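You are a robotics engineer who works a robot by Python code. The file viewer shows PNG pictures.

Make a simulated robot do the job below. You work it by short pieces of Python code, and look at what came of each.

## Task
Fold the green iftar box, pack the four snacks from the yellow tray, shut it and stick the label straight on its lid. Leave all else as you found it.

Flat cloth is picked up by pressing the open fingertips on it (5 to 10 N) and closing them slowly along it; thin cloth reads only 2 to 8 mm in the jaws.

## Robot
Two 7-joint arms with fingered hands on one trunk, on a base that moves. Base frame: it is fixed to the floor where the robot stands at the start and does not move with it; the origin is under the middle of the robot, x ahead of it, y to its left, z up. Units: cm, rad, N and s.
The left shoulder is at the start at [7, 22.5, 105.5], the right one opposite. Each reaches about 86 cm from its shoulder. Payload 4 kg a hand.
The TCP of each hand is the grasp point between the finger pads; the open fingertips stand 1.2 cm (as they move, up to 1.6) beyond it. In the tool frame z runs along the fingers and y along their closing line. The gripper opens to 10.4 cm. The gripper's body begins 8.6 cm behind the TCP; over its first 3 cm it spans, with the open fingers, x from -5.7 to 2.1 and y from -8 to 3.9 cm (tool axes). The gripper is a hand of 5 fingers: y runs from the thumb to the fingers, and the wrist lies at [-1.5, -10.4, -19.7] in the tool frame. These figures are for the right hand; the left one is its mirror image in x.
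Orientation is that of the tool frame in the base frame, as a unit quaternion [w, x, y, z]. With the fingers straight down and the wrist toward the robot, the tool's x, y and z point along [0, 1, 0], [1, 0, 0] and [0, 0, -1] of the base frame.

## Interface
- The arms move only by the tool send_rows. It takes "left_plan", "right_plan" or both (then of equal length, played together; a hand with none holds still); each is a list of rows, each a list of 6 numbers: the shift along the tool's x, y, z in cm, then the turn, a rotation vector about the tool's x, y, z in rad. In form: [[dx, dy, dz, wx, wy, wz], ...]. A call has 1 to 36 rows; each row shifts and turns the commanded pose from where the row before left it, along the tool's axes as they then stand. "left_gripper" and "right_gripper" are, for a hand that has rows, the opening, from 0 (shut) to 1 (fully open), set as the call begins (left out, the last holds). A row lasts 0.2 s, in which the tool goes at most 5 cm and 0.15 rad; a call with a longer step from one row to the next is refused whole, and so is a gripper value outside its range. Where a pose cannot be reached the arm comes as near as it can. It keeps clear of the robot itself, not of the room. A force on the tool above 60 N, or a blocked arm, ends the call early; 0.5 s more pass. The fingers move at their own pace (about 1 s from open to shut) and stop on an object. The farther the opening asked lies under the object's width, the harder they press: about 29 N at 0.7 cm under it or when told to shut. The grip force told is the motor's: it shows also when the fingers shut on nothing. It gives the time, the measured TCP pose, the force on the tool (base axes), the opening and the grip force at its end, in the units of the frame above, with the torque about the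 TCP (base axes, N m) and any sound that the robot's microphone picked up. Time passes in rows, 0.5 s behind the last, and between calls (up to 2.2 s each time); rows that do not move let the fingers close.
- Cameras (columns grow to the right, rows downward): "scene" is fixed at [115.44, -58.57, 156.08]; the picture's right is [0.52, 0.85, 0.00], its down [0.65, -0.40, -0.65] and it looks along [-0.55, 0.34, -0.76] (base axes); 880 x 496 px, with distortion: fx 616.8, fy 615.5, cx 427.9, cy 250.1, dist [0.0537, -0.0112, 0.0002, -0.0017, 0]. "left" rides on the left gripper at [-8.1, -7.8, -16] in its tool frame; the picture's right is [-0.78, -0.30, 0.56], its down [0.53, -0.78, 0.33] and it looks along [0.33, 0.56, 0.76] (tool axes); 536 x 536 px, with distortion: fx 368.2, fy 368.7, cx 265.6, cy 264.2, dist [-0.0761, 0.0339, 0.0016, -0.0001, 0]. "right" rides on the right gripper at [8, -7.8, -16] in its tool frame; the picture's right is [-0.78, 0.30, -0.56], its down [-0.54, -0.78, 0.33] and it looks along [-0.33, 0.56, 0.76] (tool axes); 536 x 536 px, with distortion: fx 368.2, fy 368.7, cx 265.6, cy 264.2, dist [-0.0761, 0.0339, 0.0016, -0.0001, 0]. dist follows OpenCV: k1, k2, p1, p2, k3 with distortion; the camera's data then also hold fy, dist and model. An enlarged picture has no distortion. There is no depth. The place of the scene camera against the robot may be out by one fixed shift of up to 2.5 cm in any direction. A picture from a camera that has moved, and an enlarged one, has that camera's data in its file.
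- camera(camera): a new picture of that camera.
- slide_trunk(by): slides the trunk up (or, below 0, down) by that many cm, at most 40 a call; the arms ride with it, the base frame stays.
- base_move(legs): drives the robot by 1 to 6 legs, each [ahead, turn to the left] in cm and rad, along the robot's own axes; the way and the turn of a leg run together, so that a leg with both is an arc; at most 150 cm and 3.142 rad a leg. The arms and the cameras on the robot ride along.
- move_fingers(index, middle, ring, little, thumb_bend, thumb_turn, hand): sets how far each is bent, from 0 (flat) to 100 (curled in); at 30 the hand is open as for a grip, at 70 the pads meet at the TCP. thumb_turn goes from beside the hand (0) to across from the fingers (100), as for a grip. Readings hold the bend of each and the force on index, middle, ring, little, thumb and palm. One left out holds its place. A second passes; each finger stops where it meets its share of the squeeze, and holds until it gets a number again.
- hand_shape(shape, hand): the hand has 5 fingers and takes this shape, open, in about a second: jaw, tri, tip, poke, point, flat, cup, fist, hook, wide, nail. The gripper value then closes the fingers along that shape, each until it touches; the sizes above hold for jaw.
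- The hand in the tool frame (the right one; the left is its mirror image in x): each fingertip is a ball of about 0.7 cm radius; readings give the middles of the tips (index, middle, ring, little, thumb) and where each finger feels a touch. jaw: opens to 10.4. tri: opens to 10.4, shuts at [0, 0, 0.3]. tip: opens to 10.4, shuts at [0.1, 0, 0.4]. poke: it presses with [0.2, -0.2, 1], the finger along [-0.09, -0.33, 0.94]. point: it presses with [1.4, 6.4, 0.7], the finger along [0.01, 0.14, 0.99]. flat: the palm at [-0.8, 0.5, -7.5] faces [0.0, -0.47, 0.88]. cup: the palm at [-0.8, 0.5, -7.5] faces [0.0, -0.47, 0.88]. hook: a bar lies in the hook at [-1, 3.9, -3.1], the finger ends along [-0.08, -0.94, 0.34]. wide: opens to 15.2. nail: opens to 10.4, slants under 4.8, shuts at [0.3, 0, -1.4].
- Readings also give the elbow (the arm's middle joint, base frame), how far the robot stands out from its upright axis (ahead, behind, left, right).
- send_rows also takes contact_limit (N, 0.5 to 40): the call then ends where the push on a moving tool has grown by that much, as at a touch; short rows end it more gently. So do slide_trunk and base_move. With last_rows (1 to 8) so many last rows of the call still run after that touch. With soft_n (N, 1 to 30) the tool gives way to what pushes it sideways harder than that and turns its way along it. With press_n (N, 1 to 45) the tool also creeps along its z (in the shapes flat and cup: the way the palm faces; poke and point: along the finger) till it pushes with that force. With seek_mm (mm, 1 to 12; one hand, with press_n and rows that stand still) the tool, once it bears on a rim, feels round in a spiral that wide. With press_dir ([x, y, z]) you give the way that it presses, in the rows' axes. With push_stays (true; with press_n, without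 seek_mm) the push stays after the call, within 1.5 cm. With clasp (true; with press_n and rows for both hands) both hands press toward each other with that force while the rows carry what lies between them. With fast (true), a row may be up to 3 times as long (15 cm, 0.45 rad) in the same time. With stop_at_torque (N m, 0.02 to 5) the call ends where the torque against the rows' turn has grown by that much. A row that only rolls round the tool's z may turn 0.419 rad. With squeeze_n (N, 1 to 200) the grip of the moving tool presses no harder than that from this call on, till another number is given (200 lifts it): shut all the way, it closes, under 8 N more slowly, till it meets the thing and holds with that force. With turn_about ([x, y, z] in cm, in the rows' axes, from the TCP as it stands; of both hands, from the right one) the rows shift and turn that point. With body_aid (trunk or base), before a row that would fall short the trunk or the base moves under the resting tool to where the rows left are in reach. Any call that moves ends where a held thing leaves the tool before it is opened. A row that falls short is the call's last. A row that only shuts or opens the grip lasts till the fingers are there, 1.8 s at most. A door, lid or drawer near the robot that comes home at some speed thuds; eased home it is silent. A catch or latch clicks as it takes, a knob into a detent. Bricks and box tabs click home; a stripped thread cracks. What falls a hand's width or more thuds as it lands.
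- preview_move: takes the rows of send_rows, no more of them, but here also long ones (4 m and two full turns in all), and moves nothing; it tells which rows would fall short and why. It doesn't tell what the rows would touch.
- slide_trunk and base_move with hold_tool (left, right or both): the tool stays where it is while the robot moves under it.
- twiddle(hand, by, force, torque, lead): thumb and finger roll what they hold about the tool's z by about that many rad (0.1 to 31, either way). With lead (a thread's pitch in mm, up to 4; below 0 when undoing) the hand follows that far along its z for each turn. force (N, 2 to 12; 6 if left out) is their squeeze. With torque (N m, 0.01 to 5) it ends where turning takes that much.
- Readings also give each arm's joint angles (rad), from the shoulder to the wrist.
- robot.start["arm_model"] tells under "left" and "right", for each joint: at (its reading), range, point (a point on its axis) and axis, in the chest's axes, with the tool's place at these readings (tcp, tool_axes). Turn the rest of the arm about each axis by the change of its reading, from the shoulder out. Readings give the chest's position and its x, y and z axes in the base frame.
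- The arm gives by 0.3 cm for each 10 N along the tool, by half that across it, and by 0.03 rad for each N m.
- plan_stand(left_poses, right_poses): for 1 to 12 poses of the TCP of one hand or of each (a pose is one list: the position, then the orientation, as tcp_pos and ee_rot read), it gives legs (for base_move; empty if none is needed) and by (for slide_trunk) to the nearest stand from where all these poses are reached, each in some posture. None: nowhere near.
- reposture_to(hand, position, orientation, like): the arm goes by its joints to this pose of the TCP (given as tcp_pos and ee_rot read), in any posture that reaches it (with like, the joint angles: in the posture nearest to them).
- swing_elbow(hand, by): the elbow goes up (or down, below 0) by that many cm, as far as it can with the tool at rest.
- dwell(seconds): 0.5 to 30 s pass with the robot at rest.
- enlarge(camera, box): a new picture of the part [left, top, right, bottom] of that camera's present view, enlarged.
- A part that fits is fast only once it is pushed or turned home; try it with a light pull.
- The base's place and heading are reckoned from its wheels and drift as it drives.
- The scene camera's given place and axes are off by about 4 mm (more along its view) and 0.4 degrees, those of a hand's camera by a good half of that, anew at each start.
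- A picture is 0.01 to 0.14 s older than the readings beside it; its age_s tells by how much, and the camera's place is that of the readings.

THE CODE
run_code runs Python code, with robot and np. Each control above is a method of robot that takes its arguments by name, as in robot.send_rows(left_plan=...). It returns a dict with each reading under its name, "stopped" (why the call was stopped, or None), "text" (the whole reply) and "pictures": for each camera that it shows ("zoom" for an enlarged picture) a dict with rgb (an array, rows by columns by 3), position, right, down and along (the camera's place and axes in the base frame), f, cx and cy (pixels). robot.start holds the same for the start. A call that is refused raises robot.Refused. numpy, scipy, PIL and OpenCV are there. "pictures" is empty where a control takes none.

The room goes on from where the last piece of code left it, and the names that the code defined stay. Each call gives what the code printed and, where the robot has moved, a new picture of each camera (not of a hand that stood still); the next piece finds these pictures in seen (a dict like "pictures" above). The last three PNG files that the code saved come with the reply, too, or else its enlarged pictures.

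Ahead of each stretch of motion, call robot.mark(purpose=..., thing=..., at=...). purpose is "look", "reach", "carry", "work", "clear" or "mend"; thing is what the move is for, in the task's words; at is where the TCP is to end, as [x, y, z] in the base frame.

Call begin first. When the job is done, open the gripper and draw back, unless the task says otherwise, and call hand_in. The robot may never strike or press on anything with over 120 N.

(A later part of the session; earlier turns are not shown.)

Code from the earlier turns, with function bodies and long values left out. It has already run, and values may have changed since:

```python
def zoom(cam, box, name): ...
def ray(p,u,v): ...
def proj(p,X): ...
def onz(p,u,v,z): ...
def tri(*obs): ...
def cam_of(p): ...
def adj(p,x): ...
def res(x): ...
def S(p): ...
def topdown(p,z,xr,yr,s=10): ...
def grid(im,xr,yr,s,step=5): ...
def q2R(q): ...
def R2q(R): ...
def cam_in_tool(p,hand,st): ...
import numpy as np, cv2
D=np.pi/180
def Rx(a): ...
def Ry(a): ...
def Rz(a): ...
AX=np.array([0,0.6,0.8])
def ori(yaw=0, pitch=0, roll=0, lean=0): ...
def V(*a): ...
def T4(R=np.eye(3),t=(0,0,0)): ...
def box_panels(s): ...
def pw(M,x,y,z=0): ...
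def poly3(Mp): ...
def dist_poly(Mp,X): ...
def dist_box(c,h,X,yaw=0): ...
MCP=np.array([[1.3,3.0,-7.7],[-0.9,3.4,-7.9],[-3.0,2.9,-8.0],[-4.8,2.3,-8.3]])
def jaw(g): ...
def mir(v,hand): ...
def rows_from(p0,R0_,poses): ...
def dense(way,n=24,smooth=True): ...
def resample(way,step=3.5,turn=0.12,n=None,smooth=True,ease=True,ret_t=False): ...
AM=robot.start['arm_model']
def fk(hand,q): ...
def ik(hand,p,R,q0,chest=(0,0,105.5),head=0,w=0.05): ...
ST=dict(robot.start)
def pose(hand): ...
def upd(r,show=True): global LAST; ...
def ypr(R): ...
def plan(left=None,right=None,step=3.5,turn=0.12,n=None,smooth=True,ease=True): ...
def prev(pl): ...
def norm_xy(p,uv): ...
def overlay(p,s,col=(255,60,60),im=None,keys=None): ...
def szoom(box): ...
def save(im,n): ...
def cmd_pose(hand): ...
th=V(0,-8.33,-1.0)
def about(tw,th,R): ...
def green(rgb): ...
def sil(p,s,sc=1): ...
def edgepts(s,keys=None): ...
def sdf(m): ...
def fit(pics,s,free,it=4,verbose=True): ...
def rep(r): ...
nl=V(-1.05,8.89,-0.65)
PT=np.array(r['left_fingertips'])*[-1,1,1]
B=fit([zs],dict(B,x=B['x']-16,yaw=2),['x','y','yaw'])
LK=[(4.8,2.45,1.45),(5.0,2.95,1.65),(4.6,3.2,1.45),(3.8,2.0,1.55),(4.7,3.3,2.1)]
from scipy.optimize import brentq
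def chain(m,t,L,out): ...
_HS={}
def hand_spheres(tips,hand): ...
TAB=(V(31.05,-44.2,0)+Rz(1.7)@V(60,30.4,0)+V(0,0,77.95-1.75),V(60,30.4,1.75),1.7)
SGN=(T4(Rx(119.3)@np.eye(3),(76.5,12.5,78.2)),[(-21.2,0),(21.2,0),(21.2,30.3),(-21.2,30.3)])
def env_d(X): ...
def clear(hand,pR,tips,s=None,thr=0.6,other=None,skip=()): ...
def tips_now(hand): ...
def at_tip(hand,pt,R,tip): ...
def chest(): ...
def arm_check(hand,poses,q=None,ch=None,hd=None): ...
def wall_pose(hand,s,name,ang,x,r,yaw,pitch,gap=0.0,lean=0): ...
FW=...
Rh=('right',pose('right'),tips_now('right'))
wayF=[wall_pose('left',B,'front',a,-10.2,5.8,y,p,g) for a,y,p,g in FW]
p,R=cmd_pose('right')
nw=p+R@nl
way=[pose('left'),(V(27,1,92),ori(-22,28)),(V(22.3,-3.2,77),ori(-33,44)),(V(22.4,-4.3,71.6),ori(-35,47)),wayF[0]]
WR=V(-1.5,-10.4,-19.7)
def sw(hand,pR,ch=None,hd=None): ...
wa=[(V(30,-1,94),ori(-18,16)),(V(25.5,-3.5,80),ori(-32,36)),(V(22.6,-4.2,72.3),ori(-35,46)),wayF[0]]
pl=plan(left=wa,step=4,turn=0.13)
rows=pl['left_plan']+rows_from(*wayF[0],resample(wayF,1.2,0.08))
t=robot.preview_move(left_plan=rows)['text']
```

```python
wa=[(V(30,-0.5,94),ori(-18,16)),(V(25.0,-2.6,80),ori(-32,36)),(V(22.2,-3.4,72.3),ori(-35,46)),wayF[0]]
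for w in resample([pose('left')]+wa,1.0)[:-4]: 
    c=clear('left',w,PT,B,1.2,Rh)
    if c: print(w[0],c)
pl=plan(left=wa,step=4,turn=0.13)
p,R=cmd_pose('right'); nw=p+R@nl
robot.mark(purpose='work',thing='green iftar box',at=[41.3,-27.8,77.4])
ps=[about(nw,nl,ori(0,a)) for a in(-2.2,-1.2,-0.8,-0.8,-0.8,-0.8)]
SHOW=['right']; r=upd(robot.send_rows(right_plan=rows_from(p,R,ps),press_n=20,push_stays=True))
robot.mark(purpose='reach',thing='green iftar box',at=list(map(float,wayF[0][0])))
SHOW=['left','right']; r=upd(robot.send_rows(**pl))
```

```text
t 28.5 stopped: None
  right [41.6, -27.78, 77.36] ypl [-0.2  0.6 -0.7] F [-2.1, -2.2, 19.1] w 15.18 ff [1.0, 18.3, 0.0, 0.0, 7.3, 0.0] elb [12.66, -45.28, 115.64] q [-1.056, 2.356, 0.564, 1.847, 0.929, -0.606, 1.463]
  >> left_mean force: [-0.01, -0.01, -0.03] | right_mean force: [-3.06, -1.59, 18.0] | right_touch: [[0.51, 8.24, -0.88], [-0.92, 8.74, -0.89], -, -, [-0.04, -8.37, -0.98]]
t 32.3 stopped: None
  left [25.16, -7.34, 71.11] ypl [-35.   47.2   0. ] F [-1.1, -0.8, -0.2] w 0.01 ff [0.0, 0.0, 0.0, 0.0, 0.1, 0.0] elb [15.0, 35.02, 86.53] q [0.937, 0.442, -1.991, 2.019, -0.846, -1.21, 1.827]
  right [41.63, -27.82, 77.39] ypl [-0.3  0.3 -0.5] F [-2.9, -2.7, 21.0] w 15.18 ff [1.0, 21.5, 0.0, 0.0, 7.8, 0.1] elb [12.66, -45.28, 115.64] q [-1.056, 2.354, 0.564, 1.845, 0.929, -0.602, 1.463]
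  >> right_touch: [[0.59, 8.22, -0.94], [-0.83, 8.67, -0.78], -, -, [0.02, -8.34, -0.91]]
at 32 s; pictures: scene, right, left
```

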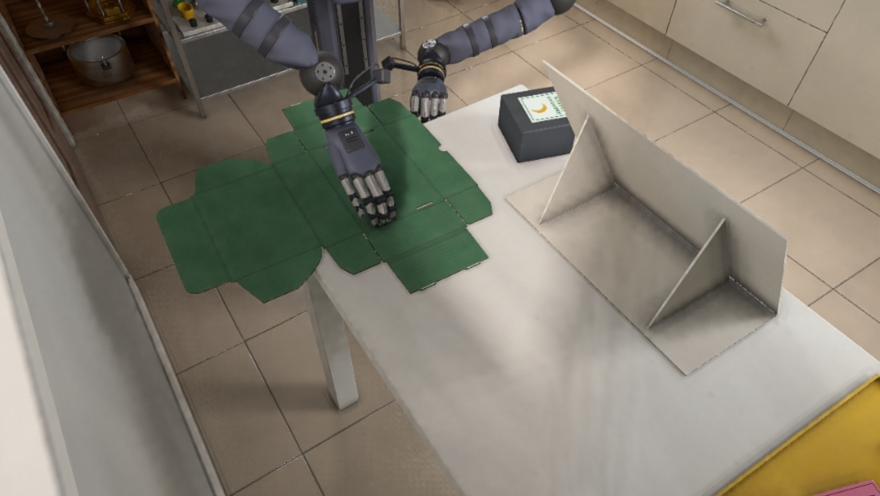

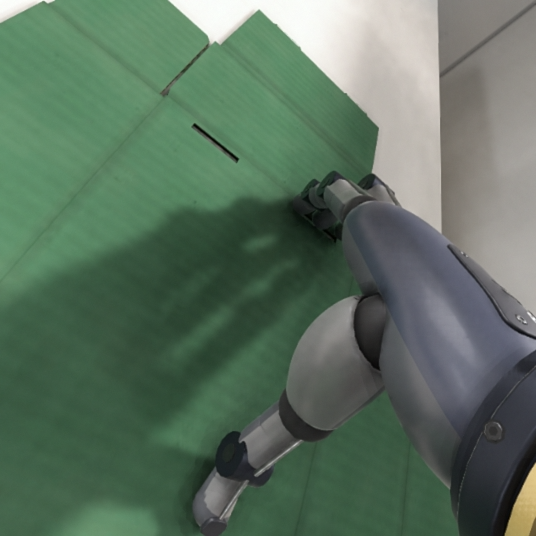

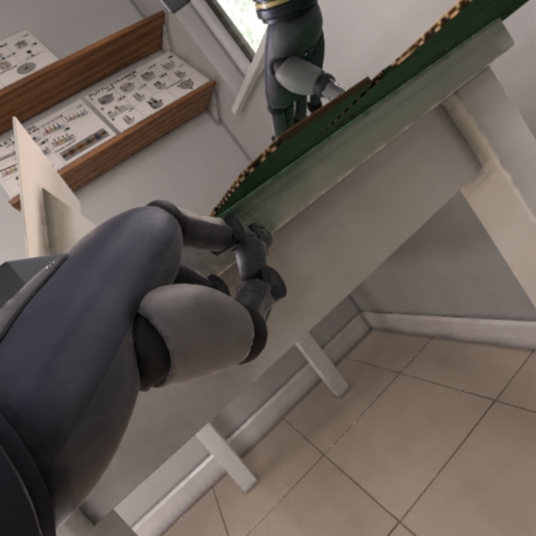

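```python
SB=[110,40,520,380]
B=fit([szoom(SB)],B,['x','y','yaw'])
wayF=[wall_pose('left',B,'front',a,-10.4,5.8,y,p,g) for a,y,p,g in FW]
robot.mark(purpose='work',thing='green iftar box',at=list(map(float,wayF[-2][0])))
r=upd(robot.send_rows(**plan(left=wayF[1:-1],step=1.3,turn=0.08)))
r=upd(robot.dwell(seconds=0.5))
zs=szoom(SB); B=fit([zs],dict(B,front=105),['x','y','yaw','front'])
save(overlay(zs,B),'ov')
```

```text
{'x': 38.31, 'y': -24.7, 'yaw': -1.06} median err px 0.65
t 35.0 stopped: None
  left [26.14, -11.94, 81.33] ypl [-57.8  29.   -0.3] F [0.8, 4.5, -1.2] w 0.01 ff [4.4, 0.1, 0.1, 0.0, 0.0, 0.0] elb [22.03, 33.2, 104.75] q [1.567, 0.393, -1.997, 2.133, -0.003, -0.714, 1.646]
  right [41.71, -28.0, 77.33] ypl [ 0.2  0.9 -0.7] F [-2.3, -6.2, 20.5] w 15.17 ff [0.4, 40.2, 0.0, 0.0, 6.6, 0.1] elb [12.68, -45.34, 115.69] q [-1.061, 2.347, 0.565, 1.847, 0.909, -0.599, 1.464]
  >> left_touch: [[-1.81, 7.05, 0.41], -, -, -, -] | right_touch: [[0.57, 8.17, -0.86], [-0.86, 8.67, -0.71], -, -, [-0.13, -8.35, -1.07]]
t 35.5 stopped: None
  left [26.14, -11.94, 81.33] ypl [-57.7  29.1  -0.2] F [0.5, 3.4, -1.1] w 0.01 ff [4.6, 0.0, 0.0, 0.1, 0.0, 0.0] elb [22.03, 33.2, 104.75] q [1.567, 0.393, -1.997, 2.133, -0.003, -0.714, 1.646]
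  right [41.71, -27.99, 77.33] ypl [ 0.5  0.8 -0.7] F [-1.8, -7.4, 20.2] w 15.18 ff [0.4, 41.5, 0.0, 0.1, 6.9, 0.0] elb [12.4, -45.43, 115.75] q [-1.059, 2.347, 0.564, 1.845, 0.911, -0.595, 1.461]
  >> left_mean force: [0.4, 4.18, -1.71] | left_touch: [[-1.77, 7.02, 0.4], -, -, -, -] | right_mean force: [-2.24, -6.32, 20.28] | right_touch: [[0.61, 8.24, -0.87], [-0.96, 8.57, -0.69], -, -, [-0.11, -8.42, -1.13]]
{'x': 38.14, 'y': -25.08, 'yaw': 0.99, 'front': 101.57} median err px 0.62
at 36 s; pictures: scene, left, ov.png
```

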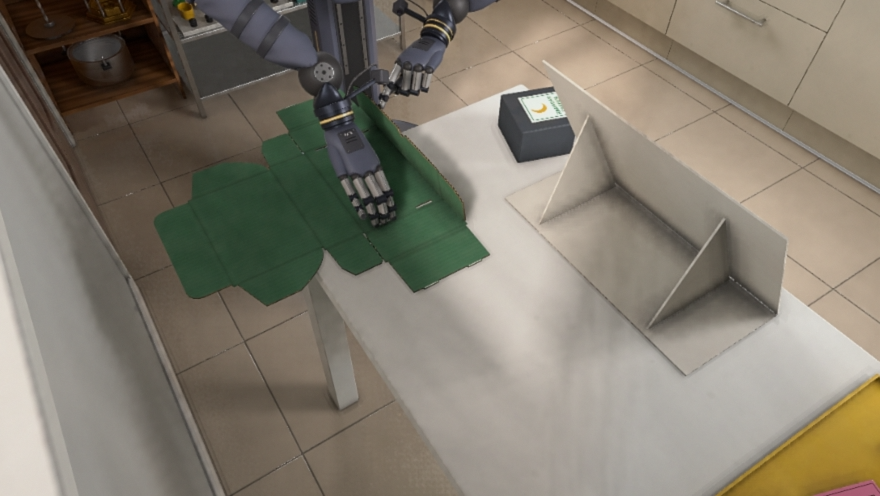

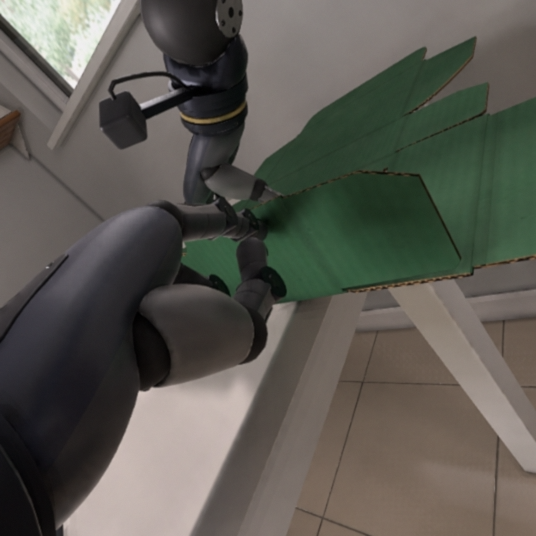

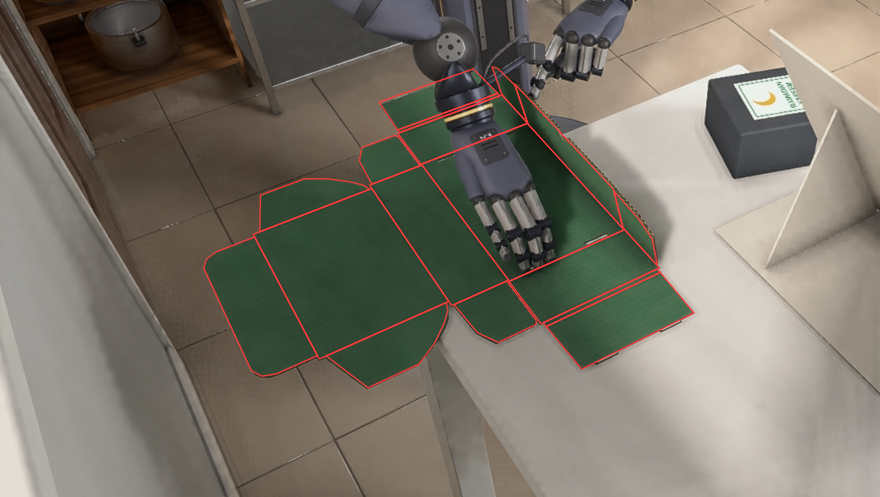

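```python
w=[wall_pose('left',B,'front',a,-10.4,5.8,y,p,0) for a,y,p in[(90,-57,31),(72,-55,35)]]
robot.mark(purpose='work',thing='green iftar box',at=list(map(float,w[-1][0])))
c=cmd_pose('left')
r=upd(robot.send_rows(left_plan=rows_from(*c,resample([c]+w,1.0,0.08))+[[0]*6]*2))
zs=szoom(SB); B=fit([zs],dict(B,front=78),['x','y','yaw','front'])
save(overlay(zs,B),'ov')
```

```text
t 37.0 stopped: None
  left [25.62, -9.81, 80.22] ypl [-54.7  35.    0.4] F [-0.7, 1.7, 0.4] w 0.01 ff [1.7, 0.0, 0.0, 0.0, 0.0, 0.0] elb [20.35, 36.31, 100.49] q [1.424, 0.489, -1.984, 2.192, -0.253, -0.796, 1.688]
  right [41.68, -27.95, 77.33] ypl [ 0.6  0.9 -0.6] F [-1.3, -5.4, 20.0] w 15.19 ff [0.8, 45.7, 0.1, 0.0, 6.8, 0.1] elb [12.32, -45.13, 115.86] q [-1.056, 2.349, 0.562, 1.845, 0.92, -0.592, 1.454]
  >> left_mean force: [-0.08, 2.26, 0.33] | left_touch: [[-1.92, 6.8, 0.47], -, -, -, -] | right_mean force: [-2.15, -6.04, 20.19] | right_touch: [[0.55, 8.17, -0.85], [-0.93, 8.72, -0.76], -, -, [0.06, -8.43, -1.03]]
{'x': 38.14, 'y': -25.07, 'yaw': 0.98, 'front': 77.05} median err px 0.6
at 37 s; pictures: scene, left, ov.png
```

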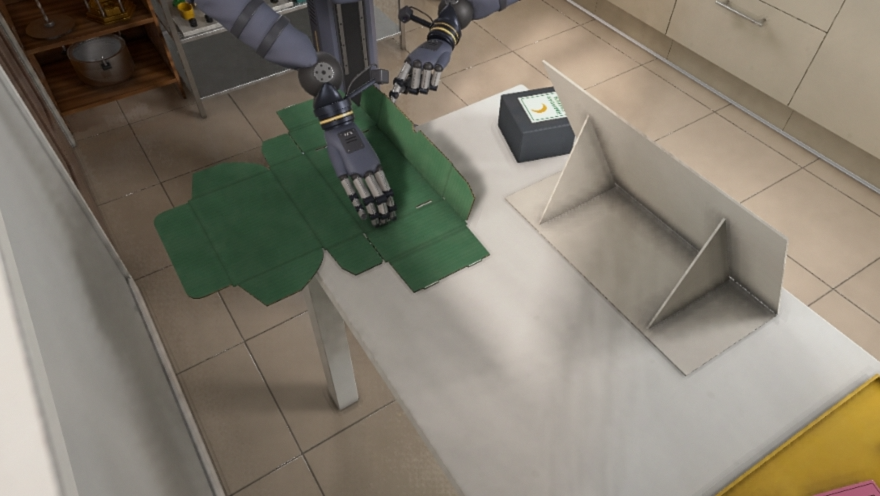

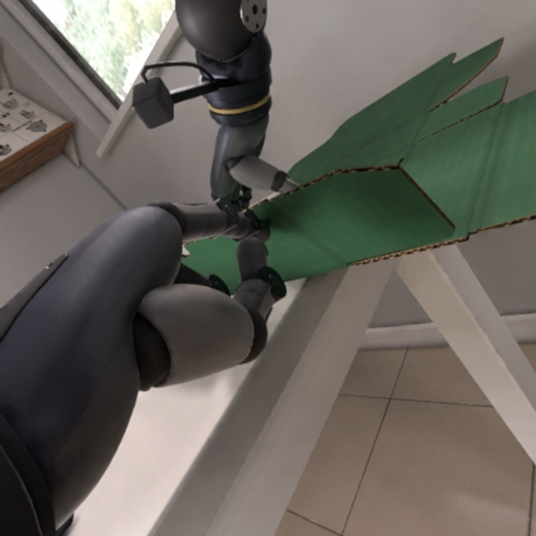

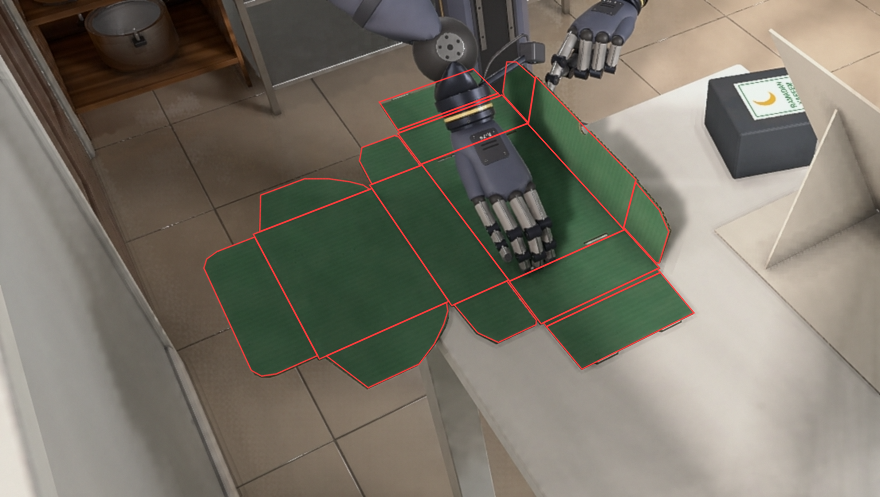

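```python
p,R=cmd_pose('right'); tw=p+R@th; e=ypr(R); print(p,e)
robot.mark(purpose='work',thing='green iftar box',at=[41.6,-27.9,77.9])
ps=[about(tw,th,ori(e[0],e[1]+a,0,e[2])) for a in(1.5,3,4.5,6,6,6)]
SHOW=['right']; r=upd(robot.send_rows(right_plan=rows_from(p,R,ps),press_n=17,push_stays=True))
zs=szoom(SB); B=fit([zs],B,['x','y','yaw','front'])
Rh=('right',pose('right'),tips_now('right'))
FW2=[(90,-55,33),(105,-55,30),(120,-52,27),(135,-48,25),(150,-45,22)]
way2=[wall_pose('left',B,'front',a,-10.4,5.8,y,p) for a,y,p in FW2]
for (a,*_),w in zip(FW2,way2): print(a,w[0],sw('left',w),clear('left',w,PT,dict(B,front=a),1.0,Rh))
print(clear('right',Rh[1],Rh[2],dict(B,front=150),1.5,skip=('base','table','oP')))
save(overlay(zs,B),'ov')
```

```text
[ 41.4  -27.76  76.23] [-0.07 -0.89  0.39]
t 38.9 stopped: None
  right [41.47, -27.7, 77.62] ypl [ 0.4  3.2 -0.4] F [4.2, -2.4, 18.4] w 15.24 ff [0.0, 0.0, 0.1, 0.1, 17.8, 0.0] elb [11.86, -46.22, 114.85] q [-1.072, 2.311, 0.592, 1.885, 0.806, -0.627, 1.529]
  >> left_mean force: [-0.11, 1.39, -0.59] | left_touch: [[-1.79, 6.72, 0.52], -, -, -, -] | right_mean force: [3.79, -2.56, 17.95] | right_touch: [-, -, -, -, [-0.17, -8.56, -1.14]]
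{'x': 38.05, 'y': -25.03, 'yaw': 1.23, 'front': 75.08} median err px 0.63
90 [ 25.57 -11.52  80.86] 33.4 {'index_tip/front': 0.0, 'index/front': 0.3, 'index/eFN': 0.9, 'index_tip/eFN': 0.9}
105 [ 25.51 -12.93  81.15] 34.1 {'index_tip/front': 0.0, 'index/front': 0.5, 'index_tip/eFN': 0.9}
120 [ 25.19 -14.41  81.06] 34.7 {'index_tip/front': 0.0, 'index/front': 0.6, 'index_tip/eFN': 0.9}
135 [ 24.82 -15.86  80.51] 35.6 {'index_tip/front': 0.0, 'index/front': 0.6, 'index_tip/eFN': 0.9}
150 [ 24.5  -17.03  79.73] 36.8 {'index_tip/front': 0.0, 'index/front': 0.7, 'index_tip/eFN': 0.9}
{}
at 39 s; pictures: scene, left, ov.png
```

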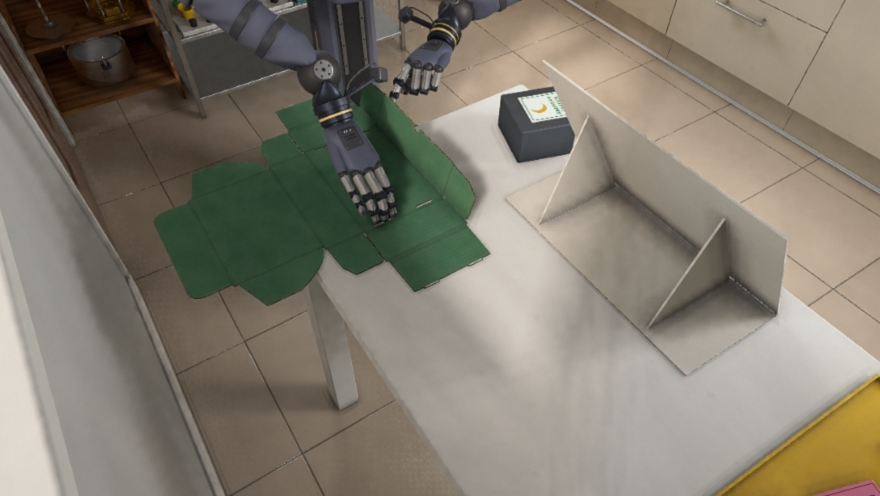

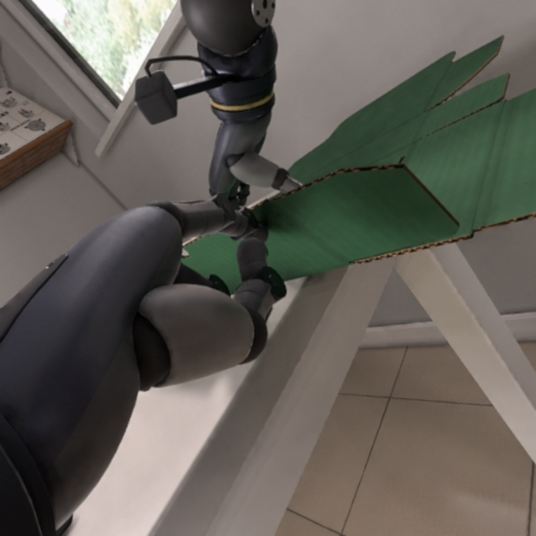

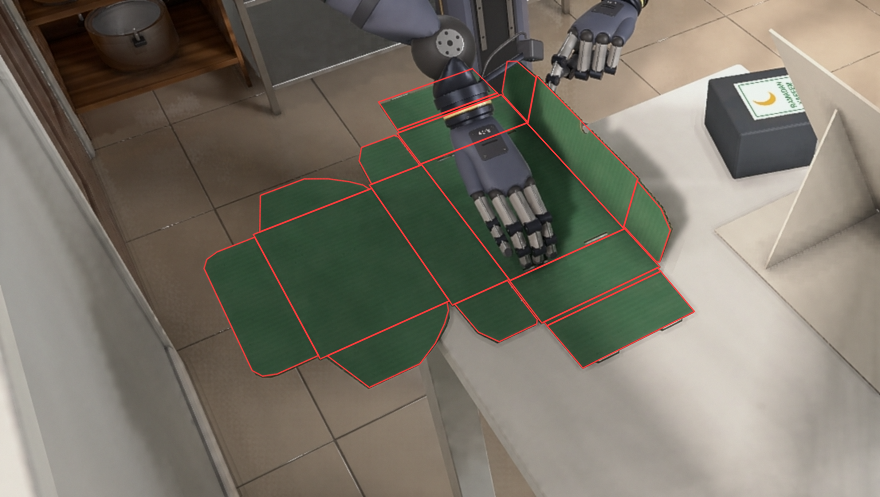

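```python
robot.mark(purpose='work',thing='green iftar box',at=list(map(float,way2[3][0])))
c=cmd_pose('left'); SHOW=['left']
r=upd(robot.send_rows(left_plan=rows_from(*c,resample([c]+way2[:4],1.3,0.08))+[[0]*6]*3))
zs=szoom(SB); B=fit([zs],dict(B,front=131),['x','y','yaw','front'])
save(overlay(zs,B),'ov')
```

```text
t 41.1 stopped: None
  left [24.84, -15.74, 80.51] ypl [-47.7  25.5  -0.6] F [1.1, 2.4, 0.3] w 0.02 ff [3.4, 0.0, 0.0, 0.0, 0.1, 0.0] elb [23.49, 26.2, 103.82] q [1.55, 0.176, -1.948, 2.101, 0.161, -1.038, 1.684]
  >> left_mean force: [0.02, 2.64, 0.66] | left_touch: [[-1.88, 6.99, 0.35], -, -, -, -] | right_mean force: [3.55, -3.89, 18.06] | right_touch: [-, -, -, -, [-0.06, -8.52, -1.21]]
{'x': 38.05, 'y': -25.03, 'yaw': 1.21, 'front': 125.26} median err px 0.6
at 41 s; pictures: scene, left, ov.png
```

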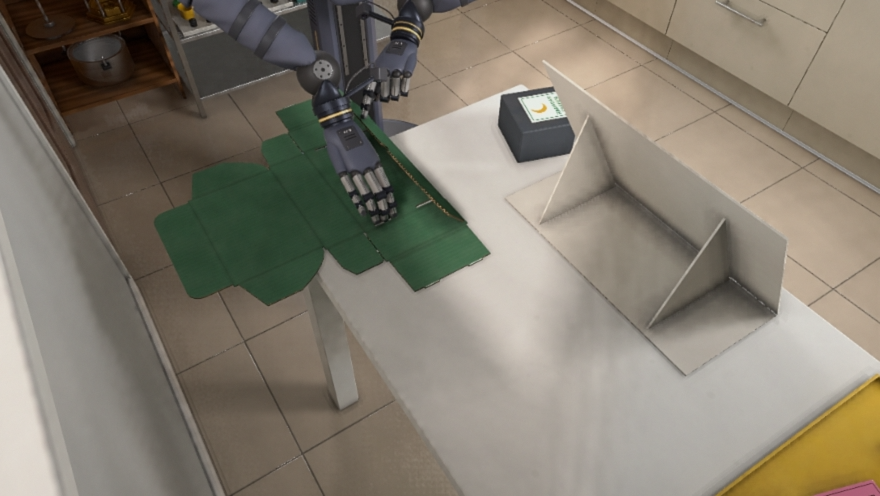

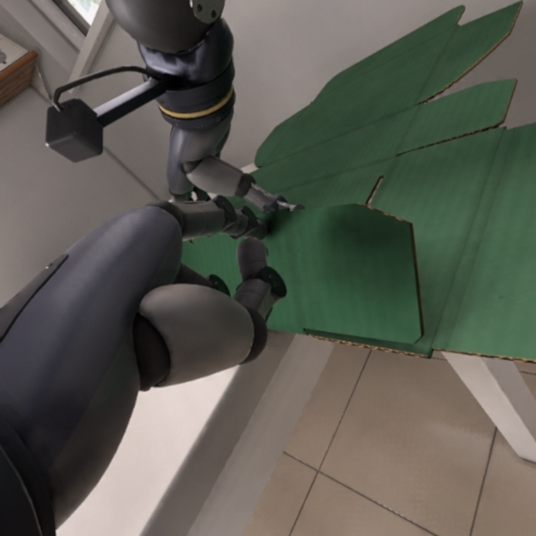

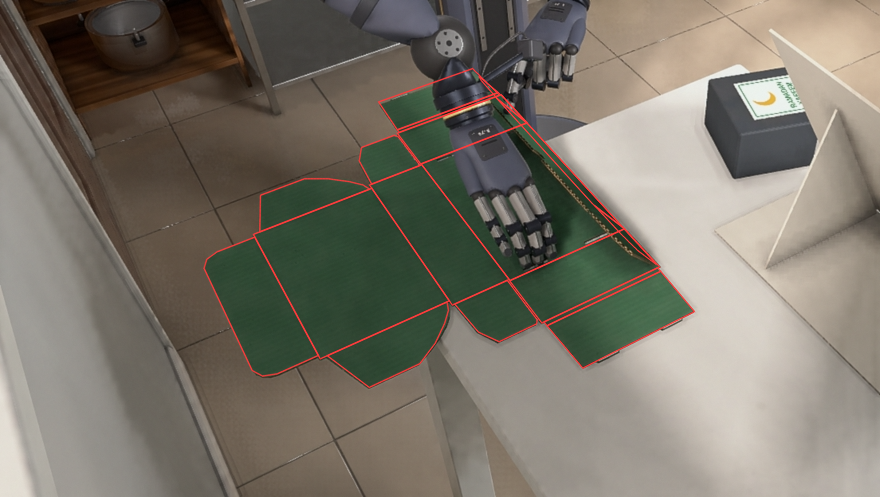

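```python
def ear_pose(hand,s,name,ang,yaw,pitch,h=4.0,r=5.2,gap=0,lean=0):
    Mp=box_panels(dict(s,**{name:ang}))[name]; m=np.sign(Mp[1][0][0])
    return at_tip(hand,pw(Mp[0],m*h,r,-(0.85+gap)),ori(yaw,pitch,0,lean),PT[0])
B['front']=95
w=[wall_pose('left',B,'front',a,x,5.8,y,p,g) for a,x,y,p,g in[(120,-10.4,-50,27,0),(105,-10.6,-52,29,0),(90,-11.5,-50,31,0.2)]]+[ear_pose('left',B,'eFN',0,-45,33,gap=1.6)]
print(w[-1][0],sw('left',w[-1]),clear('left',w[-1],PT,B,1.5,Rh))
robot.mark(purpose='reach',thing='green iftar box',at=list(map(float,w[-1][0])))
c=cmd_pose('left')
r=upd(robot.send_rows(left_plan=rows_from(*c,resample([c]+w,1.5,0.08))))
zs=szoom([300,60,520,280]); B=fit([zs],B,['front'])
save(overlay(zs,B),'ov')
```

```text
[ 17.96 -10.82  79.25] 28.1 {}
t 43.9 stopped: None
  left [17.89, -11.02, 79.27] ypl [-44.6  33.   -0.1] F [0.1, 0.5, 0.0] w 0.02 ff [0.5, 0.0, 0.0, 0.1, 0.0, 0.0] elb [22.05, 29.14, 97.0] q [1.335, 0.257, -2.04, 2.361, -0.22, -1.379, 1.703]
  >> left_touch: [[-1.78, 6.9, 0.56], -, -, -, -] | right_touch: [-, -, -, -, [-0.06, -8.51, -1.22]]
{'front': -10.82} median err px 1.43
at 44 s; pictures: scene, left, ov.png
```

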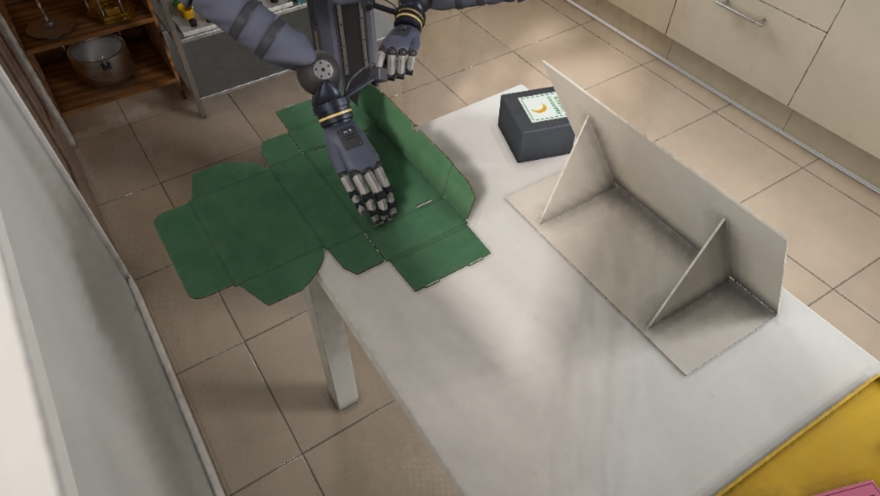

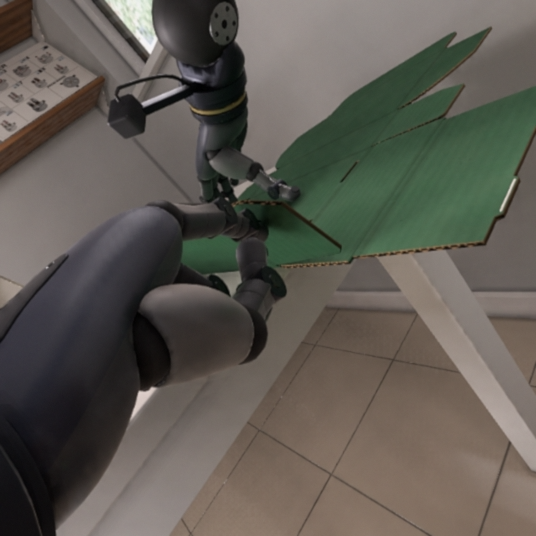

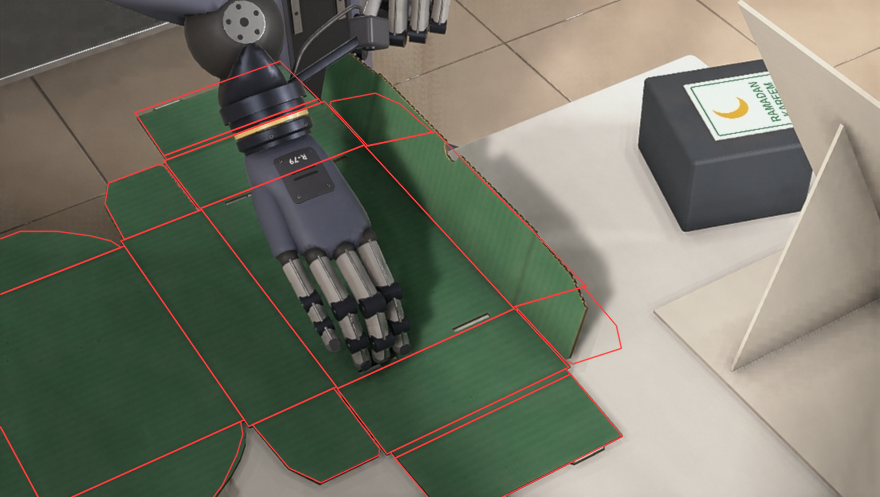

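```python
B=fit([zs],dict(B,front=75),['front'])
B2=fit([zs],dict(B),['front','eFN'])
r=upd(robot.dwell(seconds=0.5))
save(overlay(zs,B2),'ov'); save(overlay(seen['left'],B2),'ov2')
```

```text
{'front': 76.67} median err px 0.98
{'front': 76.56, 'eFN': 3.63} median err px 0.89
t 44.4 stopped: None
  left [17.88, -11.02, 79.27] ypl [-44.6  33.   -0.1] F [0.8, 0.8, -0.3] w 9.57 ff [0.4, 0.0, 0.0, 0.0, 0.0, 0.0] elb [22.05, 29.14, 97.0] q [1.333, 0.257, -2.04, 2.361, -0.22, -1.379, 1.703]
  >> left_mean force: [0.69, 0.16, 0.01] | left_touch: [[-1.91, 6.77, 0.47], -, -, -, -] | right_mean force: [3.41, -2.75, 17.88] | right_touch: [-, -, -, -, [-0.01, -8.54, -1.16]]
at 45 s; pictures: scene, left, ov.png, ov2.png
```

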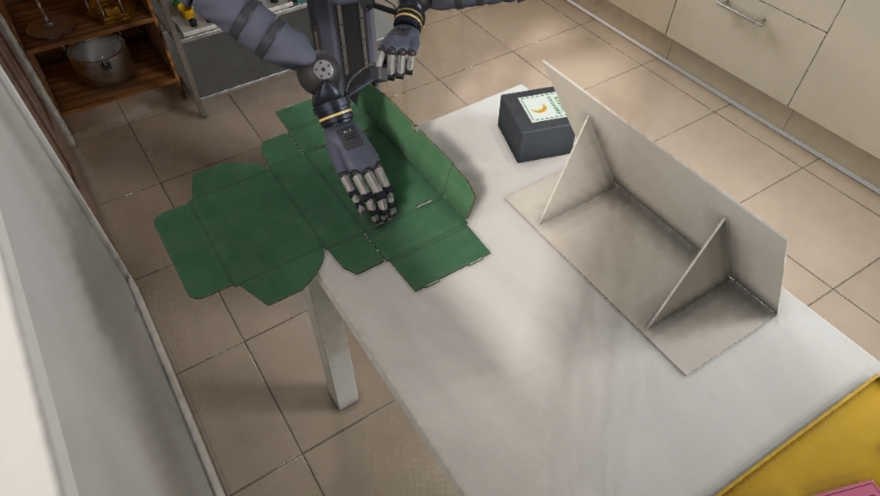

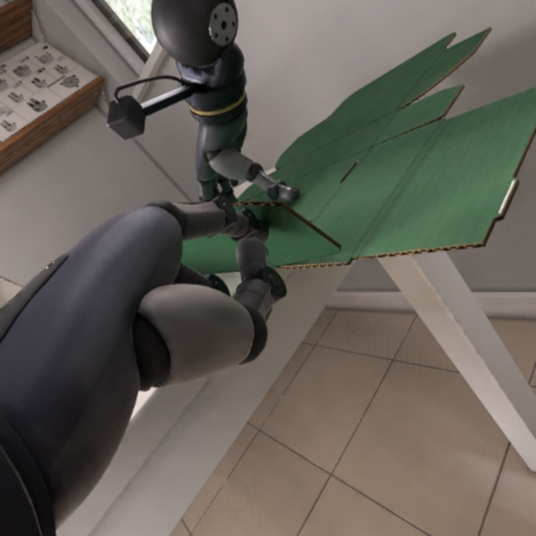

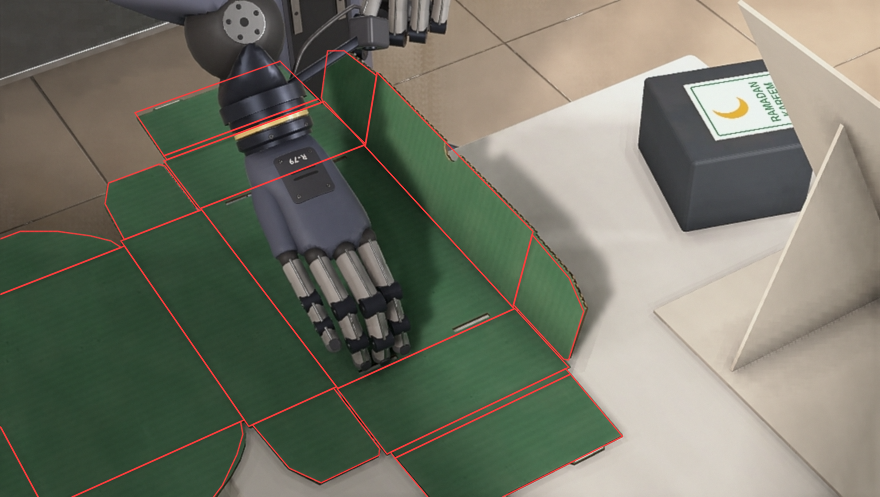

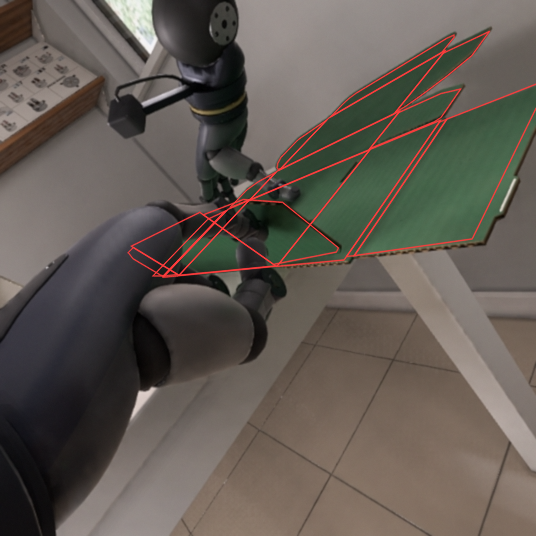

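```python
B['eFN']=0
Rh=('right',pose('right'),tips_now('right'))
FW3=[(80,-13.0,-48,33),(95,-10.8,-50,30),(115,-10.4,-50,27),(135,-10.4,-45,24),(152,-10.4,-40,20),(168,-10.4,-35,16)]
way3=[wall_pose('left',B,'front',a,x,5.8,y,p) for a,x,y,p in FW3]
ok=True
for (a,*_),w in zip(FW3,way3):
    c=clear('left',w,PT,dict(B,front=a),0.8,Rh); print(a,w[0],sw('left',w),c); ok&=not any('other' in k and v<0 for k,v in c.items())
print(clear('right',Rh[1],Rh[2],dict(B,front=168),1.5,skip=('base','table','oP')))
if ok:
    robot.mark(purpose='work',thing='green iftar box',at=list(map(float,way3[-1][0])))
    c=pose('left')
    r=upd(robot.send_rows(left_plan=rows_from(*c,resample([c]+way3,1.4,0.08))+[[0]*6]*3))
    r=upd(robot.dwell(seconds=2))
    zs=szoom([300,60,520,280]); save(overlay(zs,dict(B,front=168),keys=['front','eFP','eFN']),'ov')
```

```text
80 [ 22.36 -10.85  80.62] 30.2 {'index_tip/eFN': 0.0, 'index/eFN': 0.2, 'index_tip/front': 0.5}
95 [ 24.66 -12.1   81.18] 32.5 {'index_tip/front': 0.0, 'index/front': 0.3, 'index_tip/eFN': 0.6, 'index/eFN': 0.7}
115 [ 25.01 -14.01  81.23] 34.2 {'index_tip/front': 0.0, 'index/front': 0.5}
135 [ 24.53 -15.97  80.6 ] 35.6 {'index_tip/front': 0.0, 'index/front': 0.6}
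152 [ 24.03 -17.39  79.77] 37.2 {'index_tip/front': 0.0, 'index/front': 0.7}
168 [ 23.56 -18.42  78.74] 39.0 {'index_tip/front': 0.0, 'index/front': 0.7}
{}
t 48.2 stopped: None
  left [23.4, -17.96, 80.01] ypl [-34.4  19.6  -1.1] F [-7.9, 16.0, 19.2] w 9.57 ff [25.6, 0.1, 0.1, 0.1, 0.0, 0.0] elb [23.48, 19.95, 102.37] q [1.511, -0.019, -1.869, 2.012, 0.372, -1.339, 1.73]
  >> left_mean force: [-9.35, 16.56, 19.44] | left_touch: [[-1.45, 7.07, 0.39], -, -, -, -] | right_mean force: [5.32, -5.7, 16.49] | right_touch: [-, -, -, -, [-0.13, -8.34, -1.07]]
t 50.2 stopped: None
  left [23.77, -17.95, 80.14] ypl [-33.5  19.8  -1.4] F [-4.1, 19.1, 20.9] w 0.0 ff [28.1, 0.1, 0.1, 0.0, 0.0, 0.0] elb [23.54, 19.95, 102.8] q [1.51, -0.017, -1.866, 2.012, 0.37, -1.347, 1.737]
  >> left_mean force: [-5.31, 18.45, 20.62] | left_touch: [[-1.92, 6.93, 0.53], -, -, -, -] | right_mean force: [5.63, -6.12, 16.61] | right_touch: [-, -, -, -, [-0.15, -8.49, -1.12]]
at 50 s; pictures: scene, left, ov.png
```

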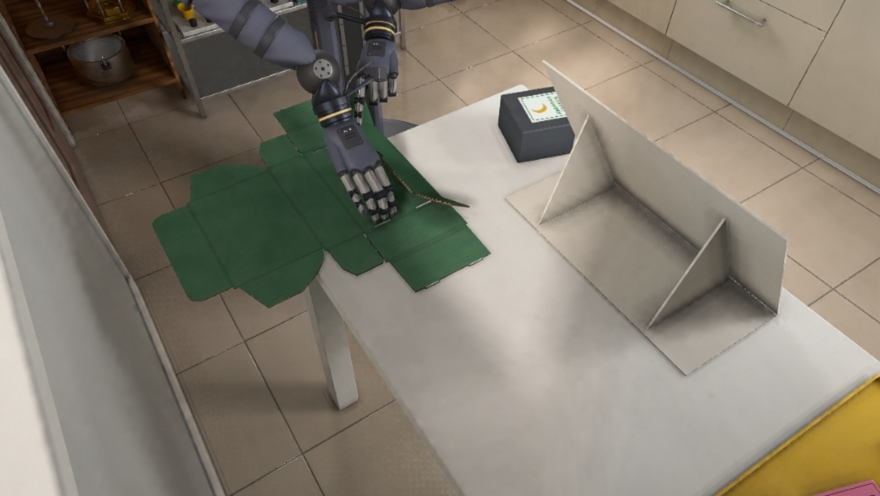

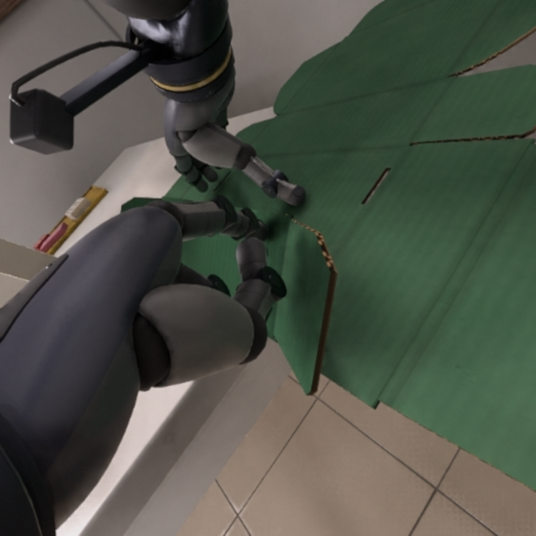

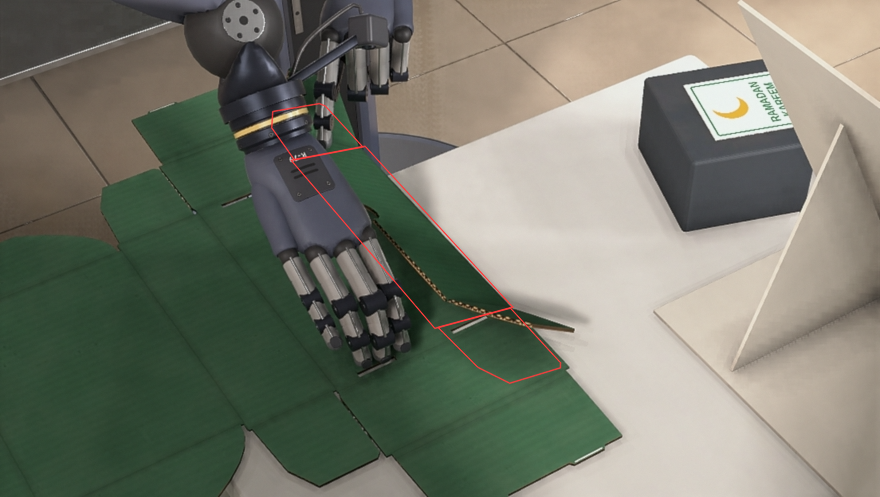

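```python
w=[wall_pose('left',B,'front',a,x,5.8,y,p,g) for a,x,y,p,g in[(145,-10.4,-40,21,0),(120,-10.4,-47,26,0),(95,-10.6,-50,30,0),(72,-11.5,-50,33,0.3)]]+[ear_pose('left',dict(B,front=78),'eFN',-15,-48,35,gap=1.5)]
print(w[-1][0],sw('left',w[-1]))
robot.mark(purpose='reach',thing='green iftar box',at=list(map(float,w[-1][0])))
c=cmd_pose('left')
r=upd(robot.send_rows(left_plan=rows_from(*c,resample([c]+w,1.6,0.08))))
B=fit([szoom(SB)],dict(B,front=80),['x','y','yaw'])
zs=szoom([300,60,520,280]); B=fit([zs],dict(B,front=80),['front','eFN','eFP'])
save(overlay(zs,B),'ov')
```

```text
[19.02 -8.48 78.04] 28.2
t 53.0 stopped: None
  left [19.0, -8.6, 78.02] ypl [-48.   34.8   0.1] F [0.1, 0.4, 0.5] w 0.0 ff [0.1, 0.0, 0.1, 0.0, 0.1, 0.1] elb [20.36, 34.05, 95.88] q [1.299, 0.41, -2.068, 2.367, -0.356, -1.21, 1.682]
  >> right_touch: [-, -, -, -, [0.01, -8.45, -1.15]]
{'x': 38.01, 'y': -25.21, 'yaw': 2.5} median err px 0.81
{'front': 84.17, 'eFN': -8.64, 'eFP': -9.32} median err px 0.8
at 53 s; pictures: scene, left, ov.png
```

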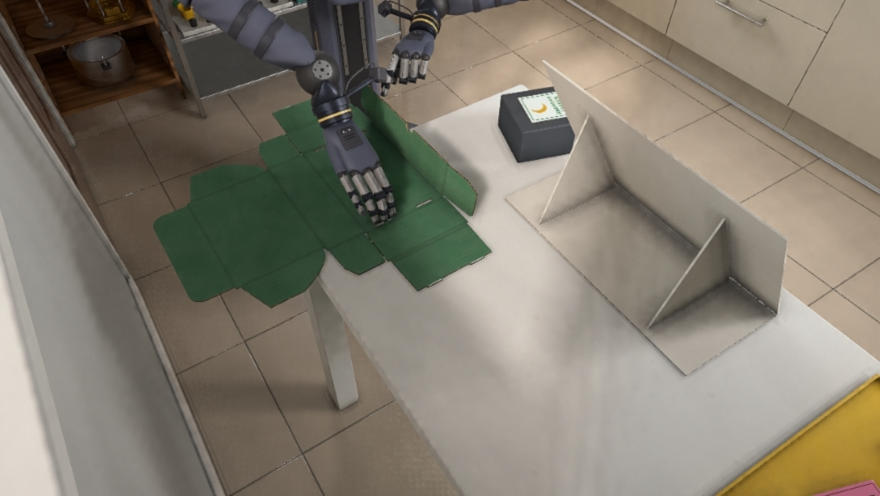

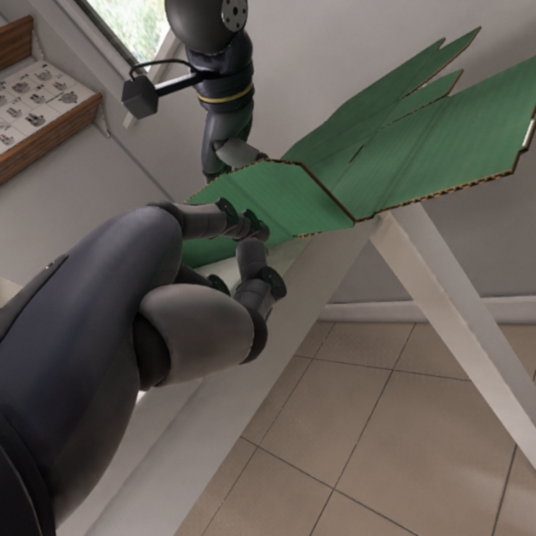

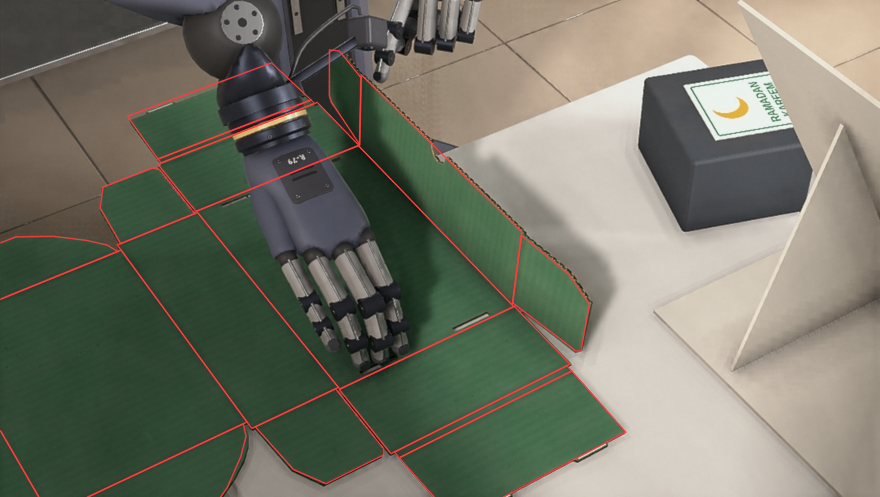

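```python
Rh=('right',pose('right'),tips_now('right'))
EF=[(-5,88,-46,33),(20,92,-40,30),(50,92,-30,26),(80,88,-18,22),(110,84,-6,18),(130,81,3,15),(146,80,10,13)]
wayE=[ear_pose('left',dict(B,front=f),'eFN',a,y,p,h=3.6,r=5.9) for a,f,y,p in EF]
for (a,f,*_),w in zip(EF,wayE): print(a,w[0],sw('left',w),clear('left',w,PT,dict(B,front=f,eFN=a),0.9,Rh))
print(clear('right',Rh[1],Rh[2],dict(B,front=80,eFN=110),1.5,skip=('base','table','oP')))
c=pose('left'); rowsE=rows_from(*c,resample([c]+wayE,1.5,0.1))
print(len(rowsE),robot.preview_move(left_plan=rowsE)['text'][:300])
```

```text
-5 [ 17.22 -11.98  78.61] 28.8 {'index_tip/eFN': 0.0, 'index/eFN': 0.3}
20 [ 16.72 -15.01  78.89] 30.9 {'index_tip/eFN': 0.0, 'index/eFN': 0.3}
50 [ 17.36 -18.24  79.17] 35.2 {'index_tip/eFN': 0.0, 'index/eFN': 0.3}
80 [ 19.13 -20.45  79.89] 40.0 {'index_tip/eFN': 0.0, 'index/eFN': 0.3}
110 [ 21.56 -21.3   80.69] 44.3 {'index_tip/eFN': 0.0, 'index/eFN': 0.2}
130 [ 23.13 -21.14  81.15] 47.0 {'index_tip/eFN': 0.0, 'index/eFN': 0.2}
146 [ 24.23 -20.7   81.25] 48.7 {'index_tip/eFN': 0.0, 'ring/front': 0.2, 'index/eFN': 0.2, 'ring/eFN': 0.2, 'little/front': 0.7, 'little/eFN': 0.8}
{}
16 left hand would fall short: row 13, 14, 15, 16 (row 13: the arm would meet the robot's body; short by 0.4 cm and 0.035 rad; no clear posture reaches the last pose from here; it does with the base -10.0 cm ahead and 0.0 to the left; it does with the tool turned by [-0.052, 0.262, 0.0] rad about the b
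at 53 s; pictures: scene
```

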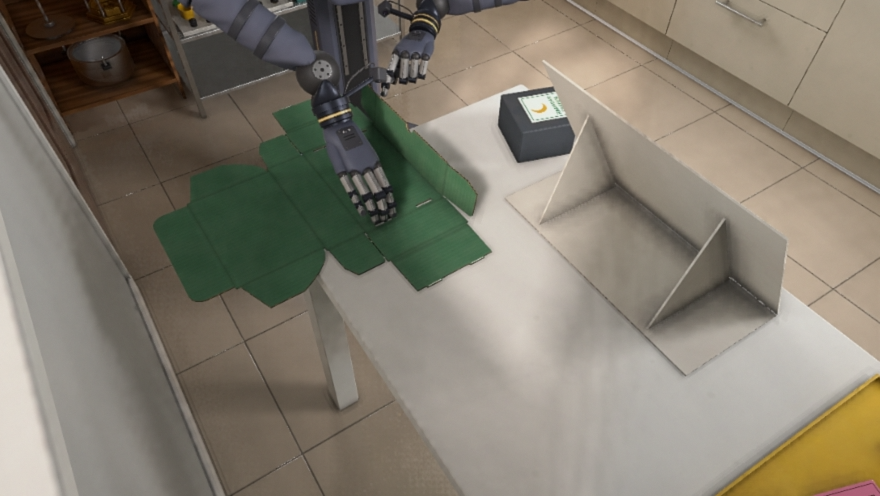

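```python
def tryE(EF,h,r_):
    way=[ear_pose('left',dict(B,front=f),'eFN',a,y,p,h=h,r=r_,lean=l) for a,f,y,p,l in EF]
    c=pose('left'); rows=rows_from(*c,resample([c]+way,1.5,0.1))
    t=robot.preview_move(left_plan=rows)['text'].split('\n')[0][:110]
    print(t); 
    for (a,f,*_),w in list(zip(EF,way))[-3:]: print('   ',a,clear('left',w,PT,dict(B,front=f,eFN=a),0.6,Rh))
    return way,rows
base=[(-5,88,-46,33,0),(20,92,-42,29,0),(50,92,-34,23,0),(80,88,-25,17,0)]
c1=tryE(base+[(110,84,-15,10,0),(130,81,-8,5,0),(146,80,-3,2,0)],3.8,6.0)
c2=tryE(base+[(110,84,-18,12,0),(130,81,-13,8,0),(146,80,-10,5,0)],4.2,6.0)
c3=tryE(base+[(110,84,-15,10,-4),(130,81,-8,5,-8),(146,80,-3,2,-10)],3.8,6.0)
```

```text
every row is in reach
    110 {'index_tip/eFN': 0.0, 'index/eFN': 0.1}
    130 {'index_tip/eFN': 0.0, 'ring/front': 0.1, 'index/eFN': 0.1, 'ring/eFN': 0.1}
    146 {'ring/front': -0.2, 'index_tip/eFN': 0.0, 'index/eFN': 0.1, 'ring/eFN': 0.1, 'middle/eFN': 0.2}
every row is in reach
    110 {'index_tip/eFN': 0.0, 'index/eFN': 0.1}
    130 {'ring/front': -0.0, 'index_tip/eFN': 0.0, 'index/eFN': 0.1, 'ring/eFN': 0.1}
    146 {'ring/front': -0.1, 'middle/eFN': -0.1, 'index_tip/eFN': 0.0, 'index/eFN': 0.1, 'middle/front': 0.4, 'ring/eFN': 0.6}
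every row is in reach
    110 {'index/eFN': 0.0, 'index_tip/eFN': 0.0}
    130 {'ring/eFN': -0.6, 'ring/front': -0.5, 'index/eFN': -0.1, 'index_tip/eFN': 0.0, 'little/front': 0.5, 'middle/eFN': 0.6}
    146 {'ring/front': -0.8, 'middle/eFN': -0.4, 'ring/eFN': -0.3, 'index/eFN': -0.1, 'index_tip/eFN': 0.0, 'middle/front': 0.3}
at 53 s; pictures: scene
```

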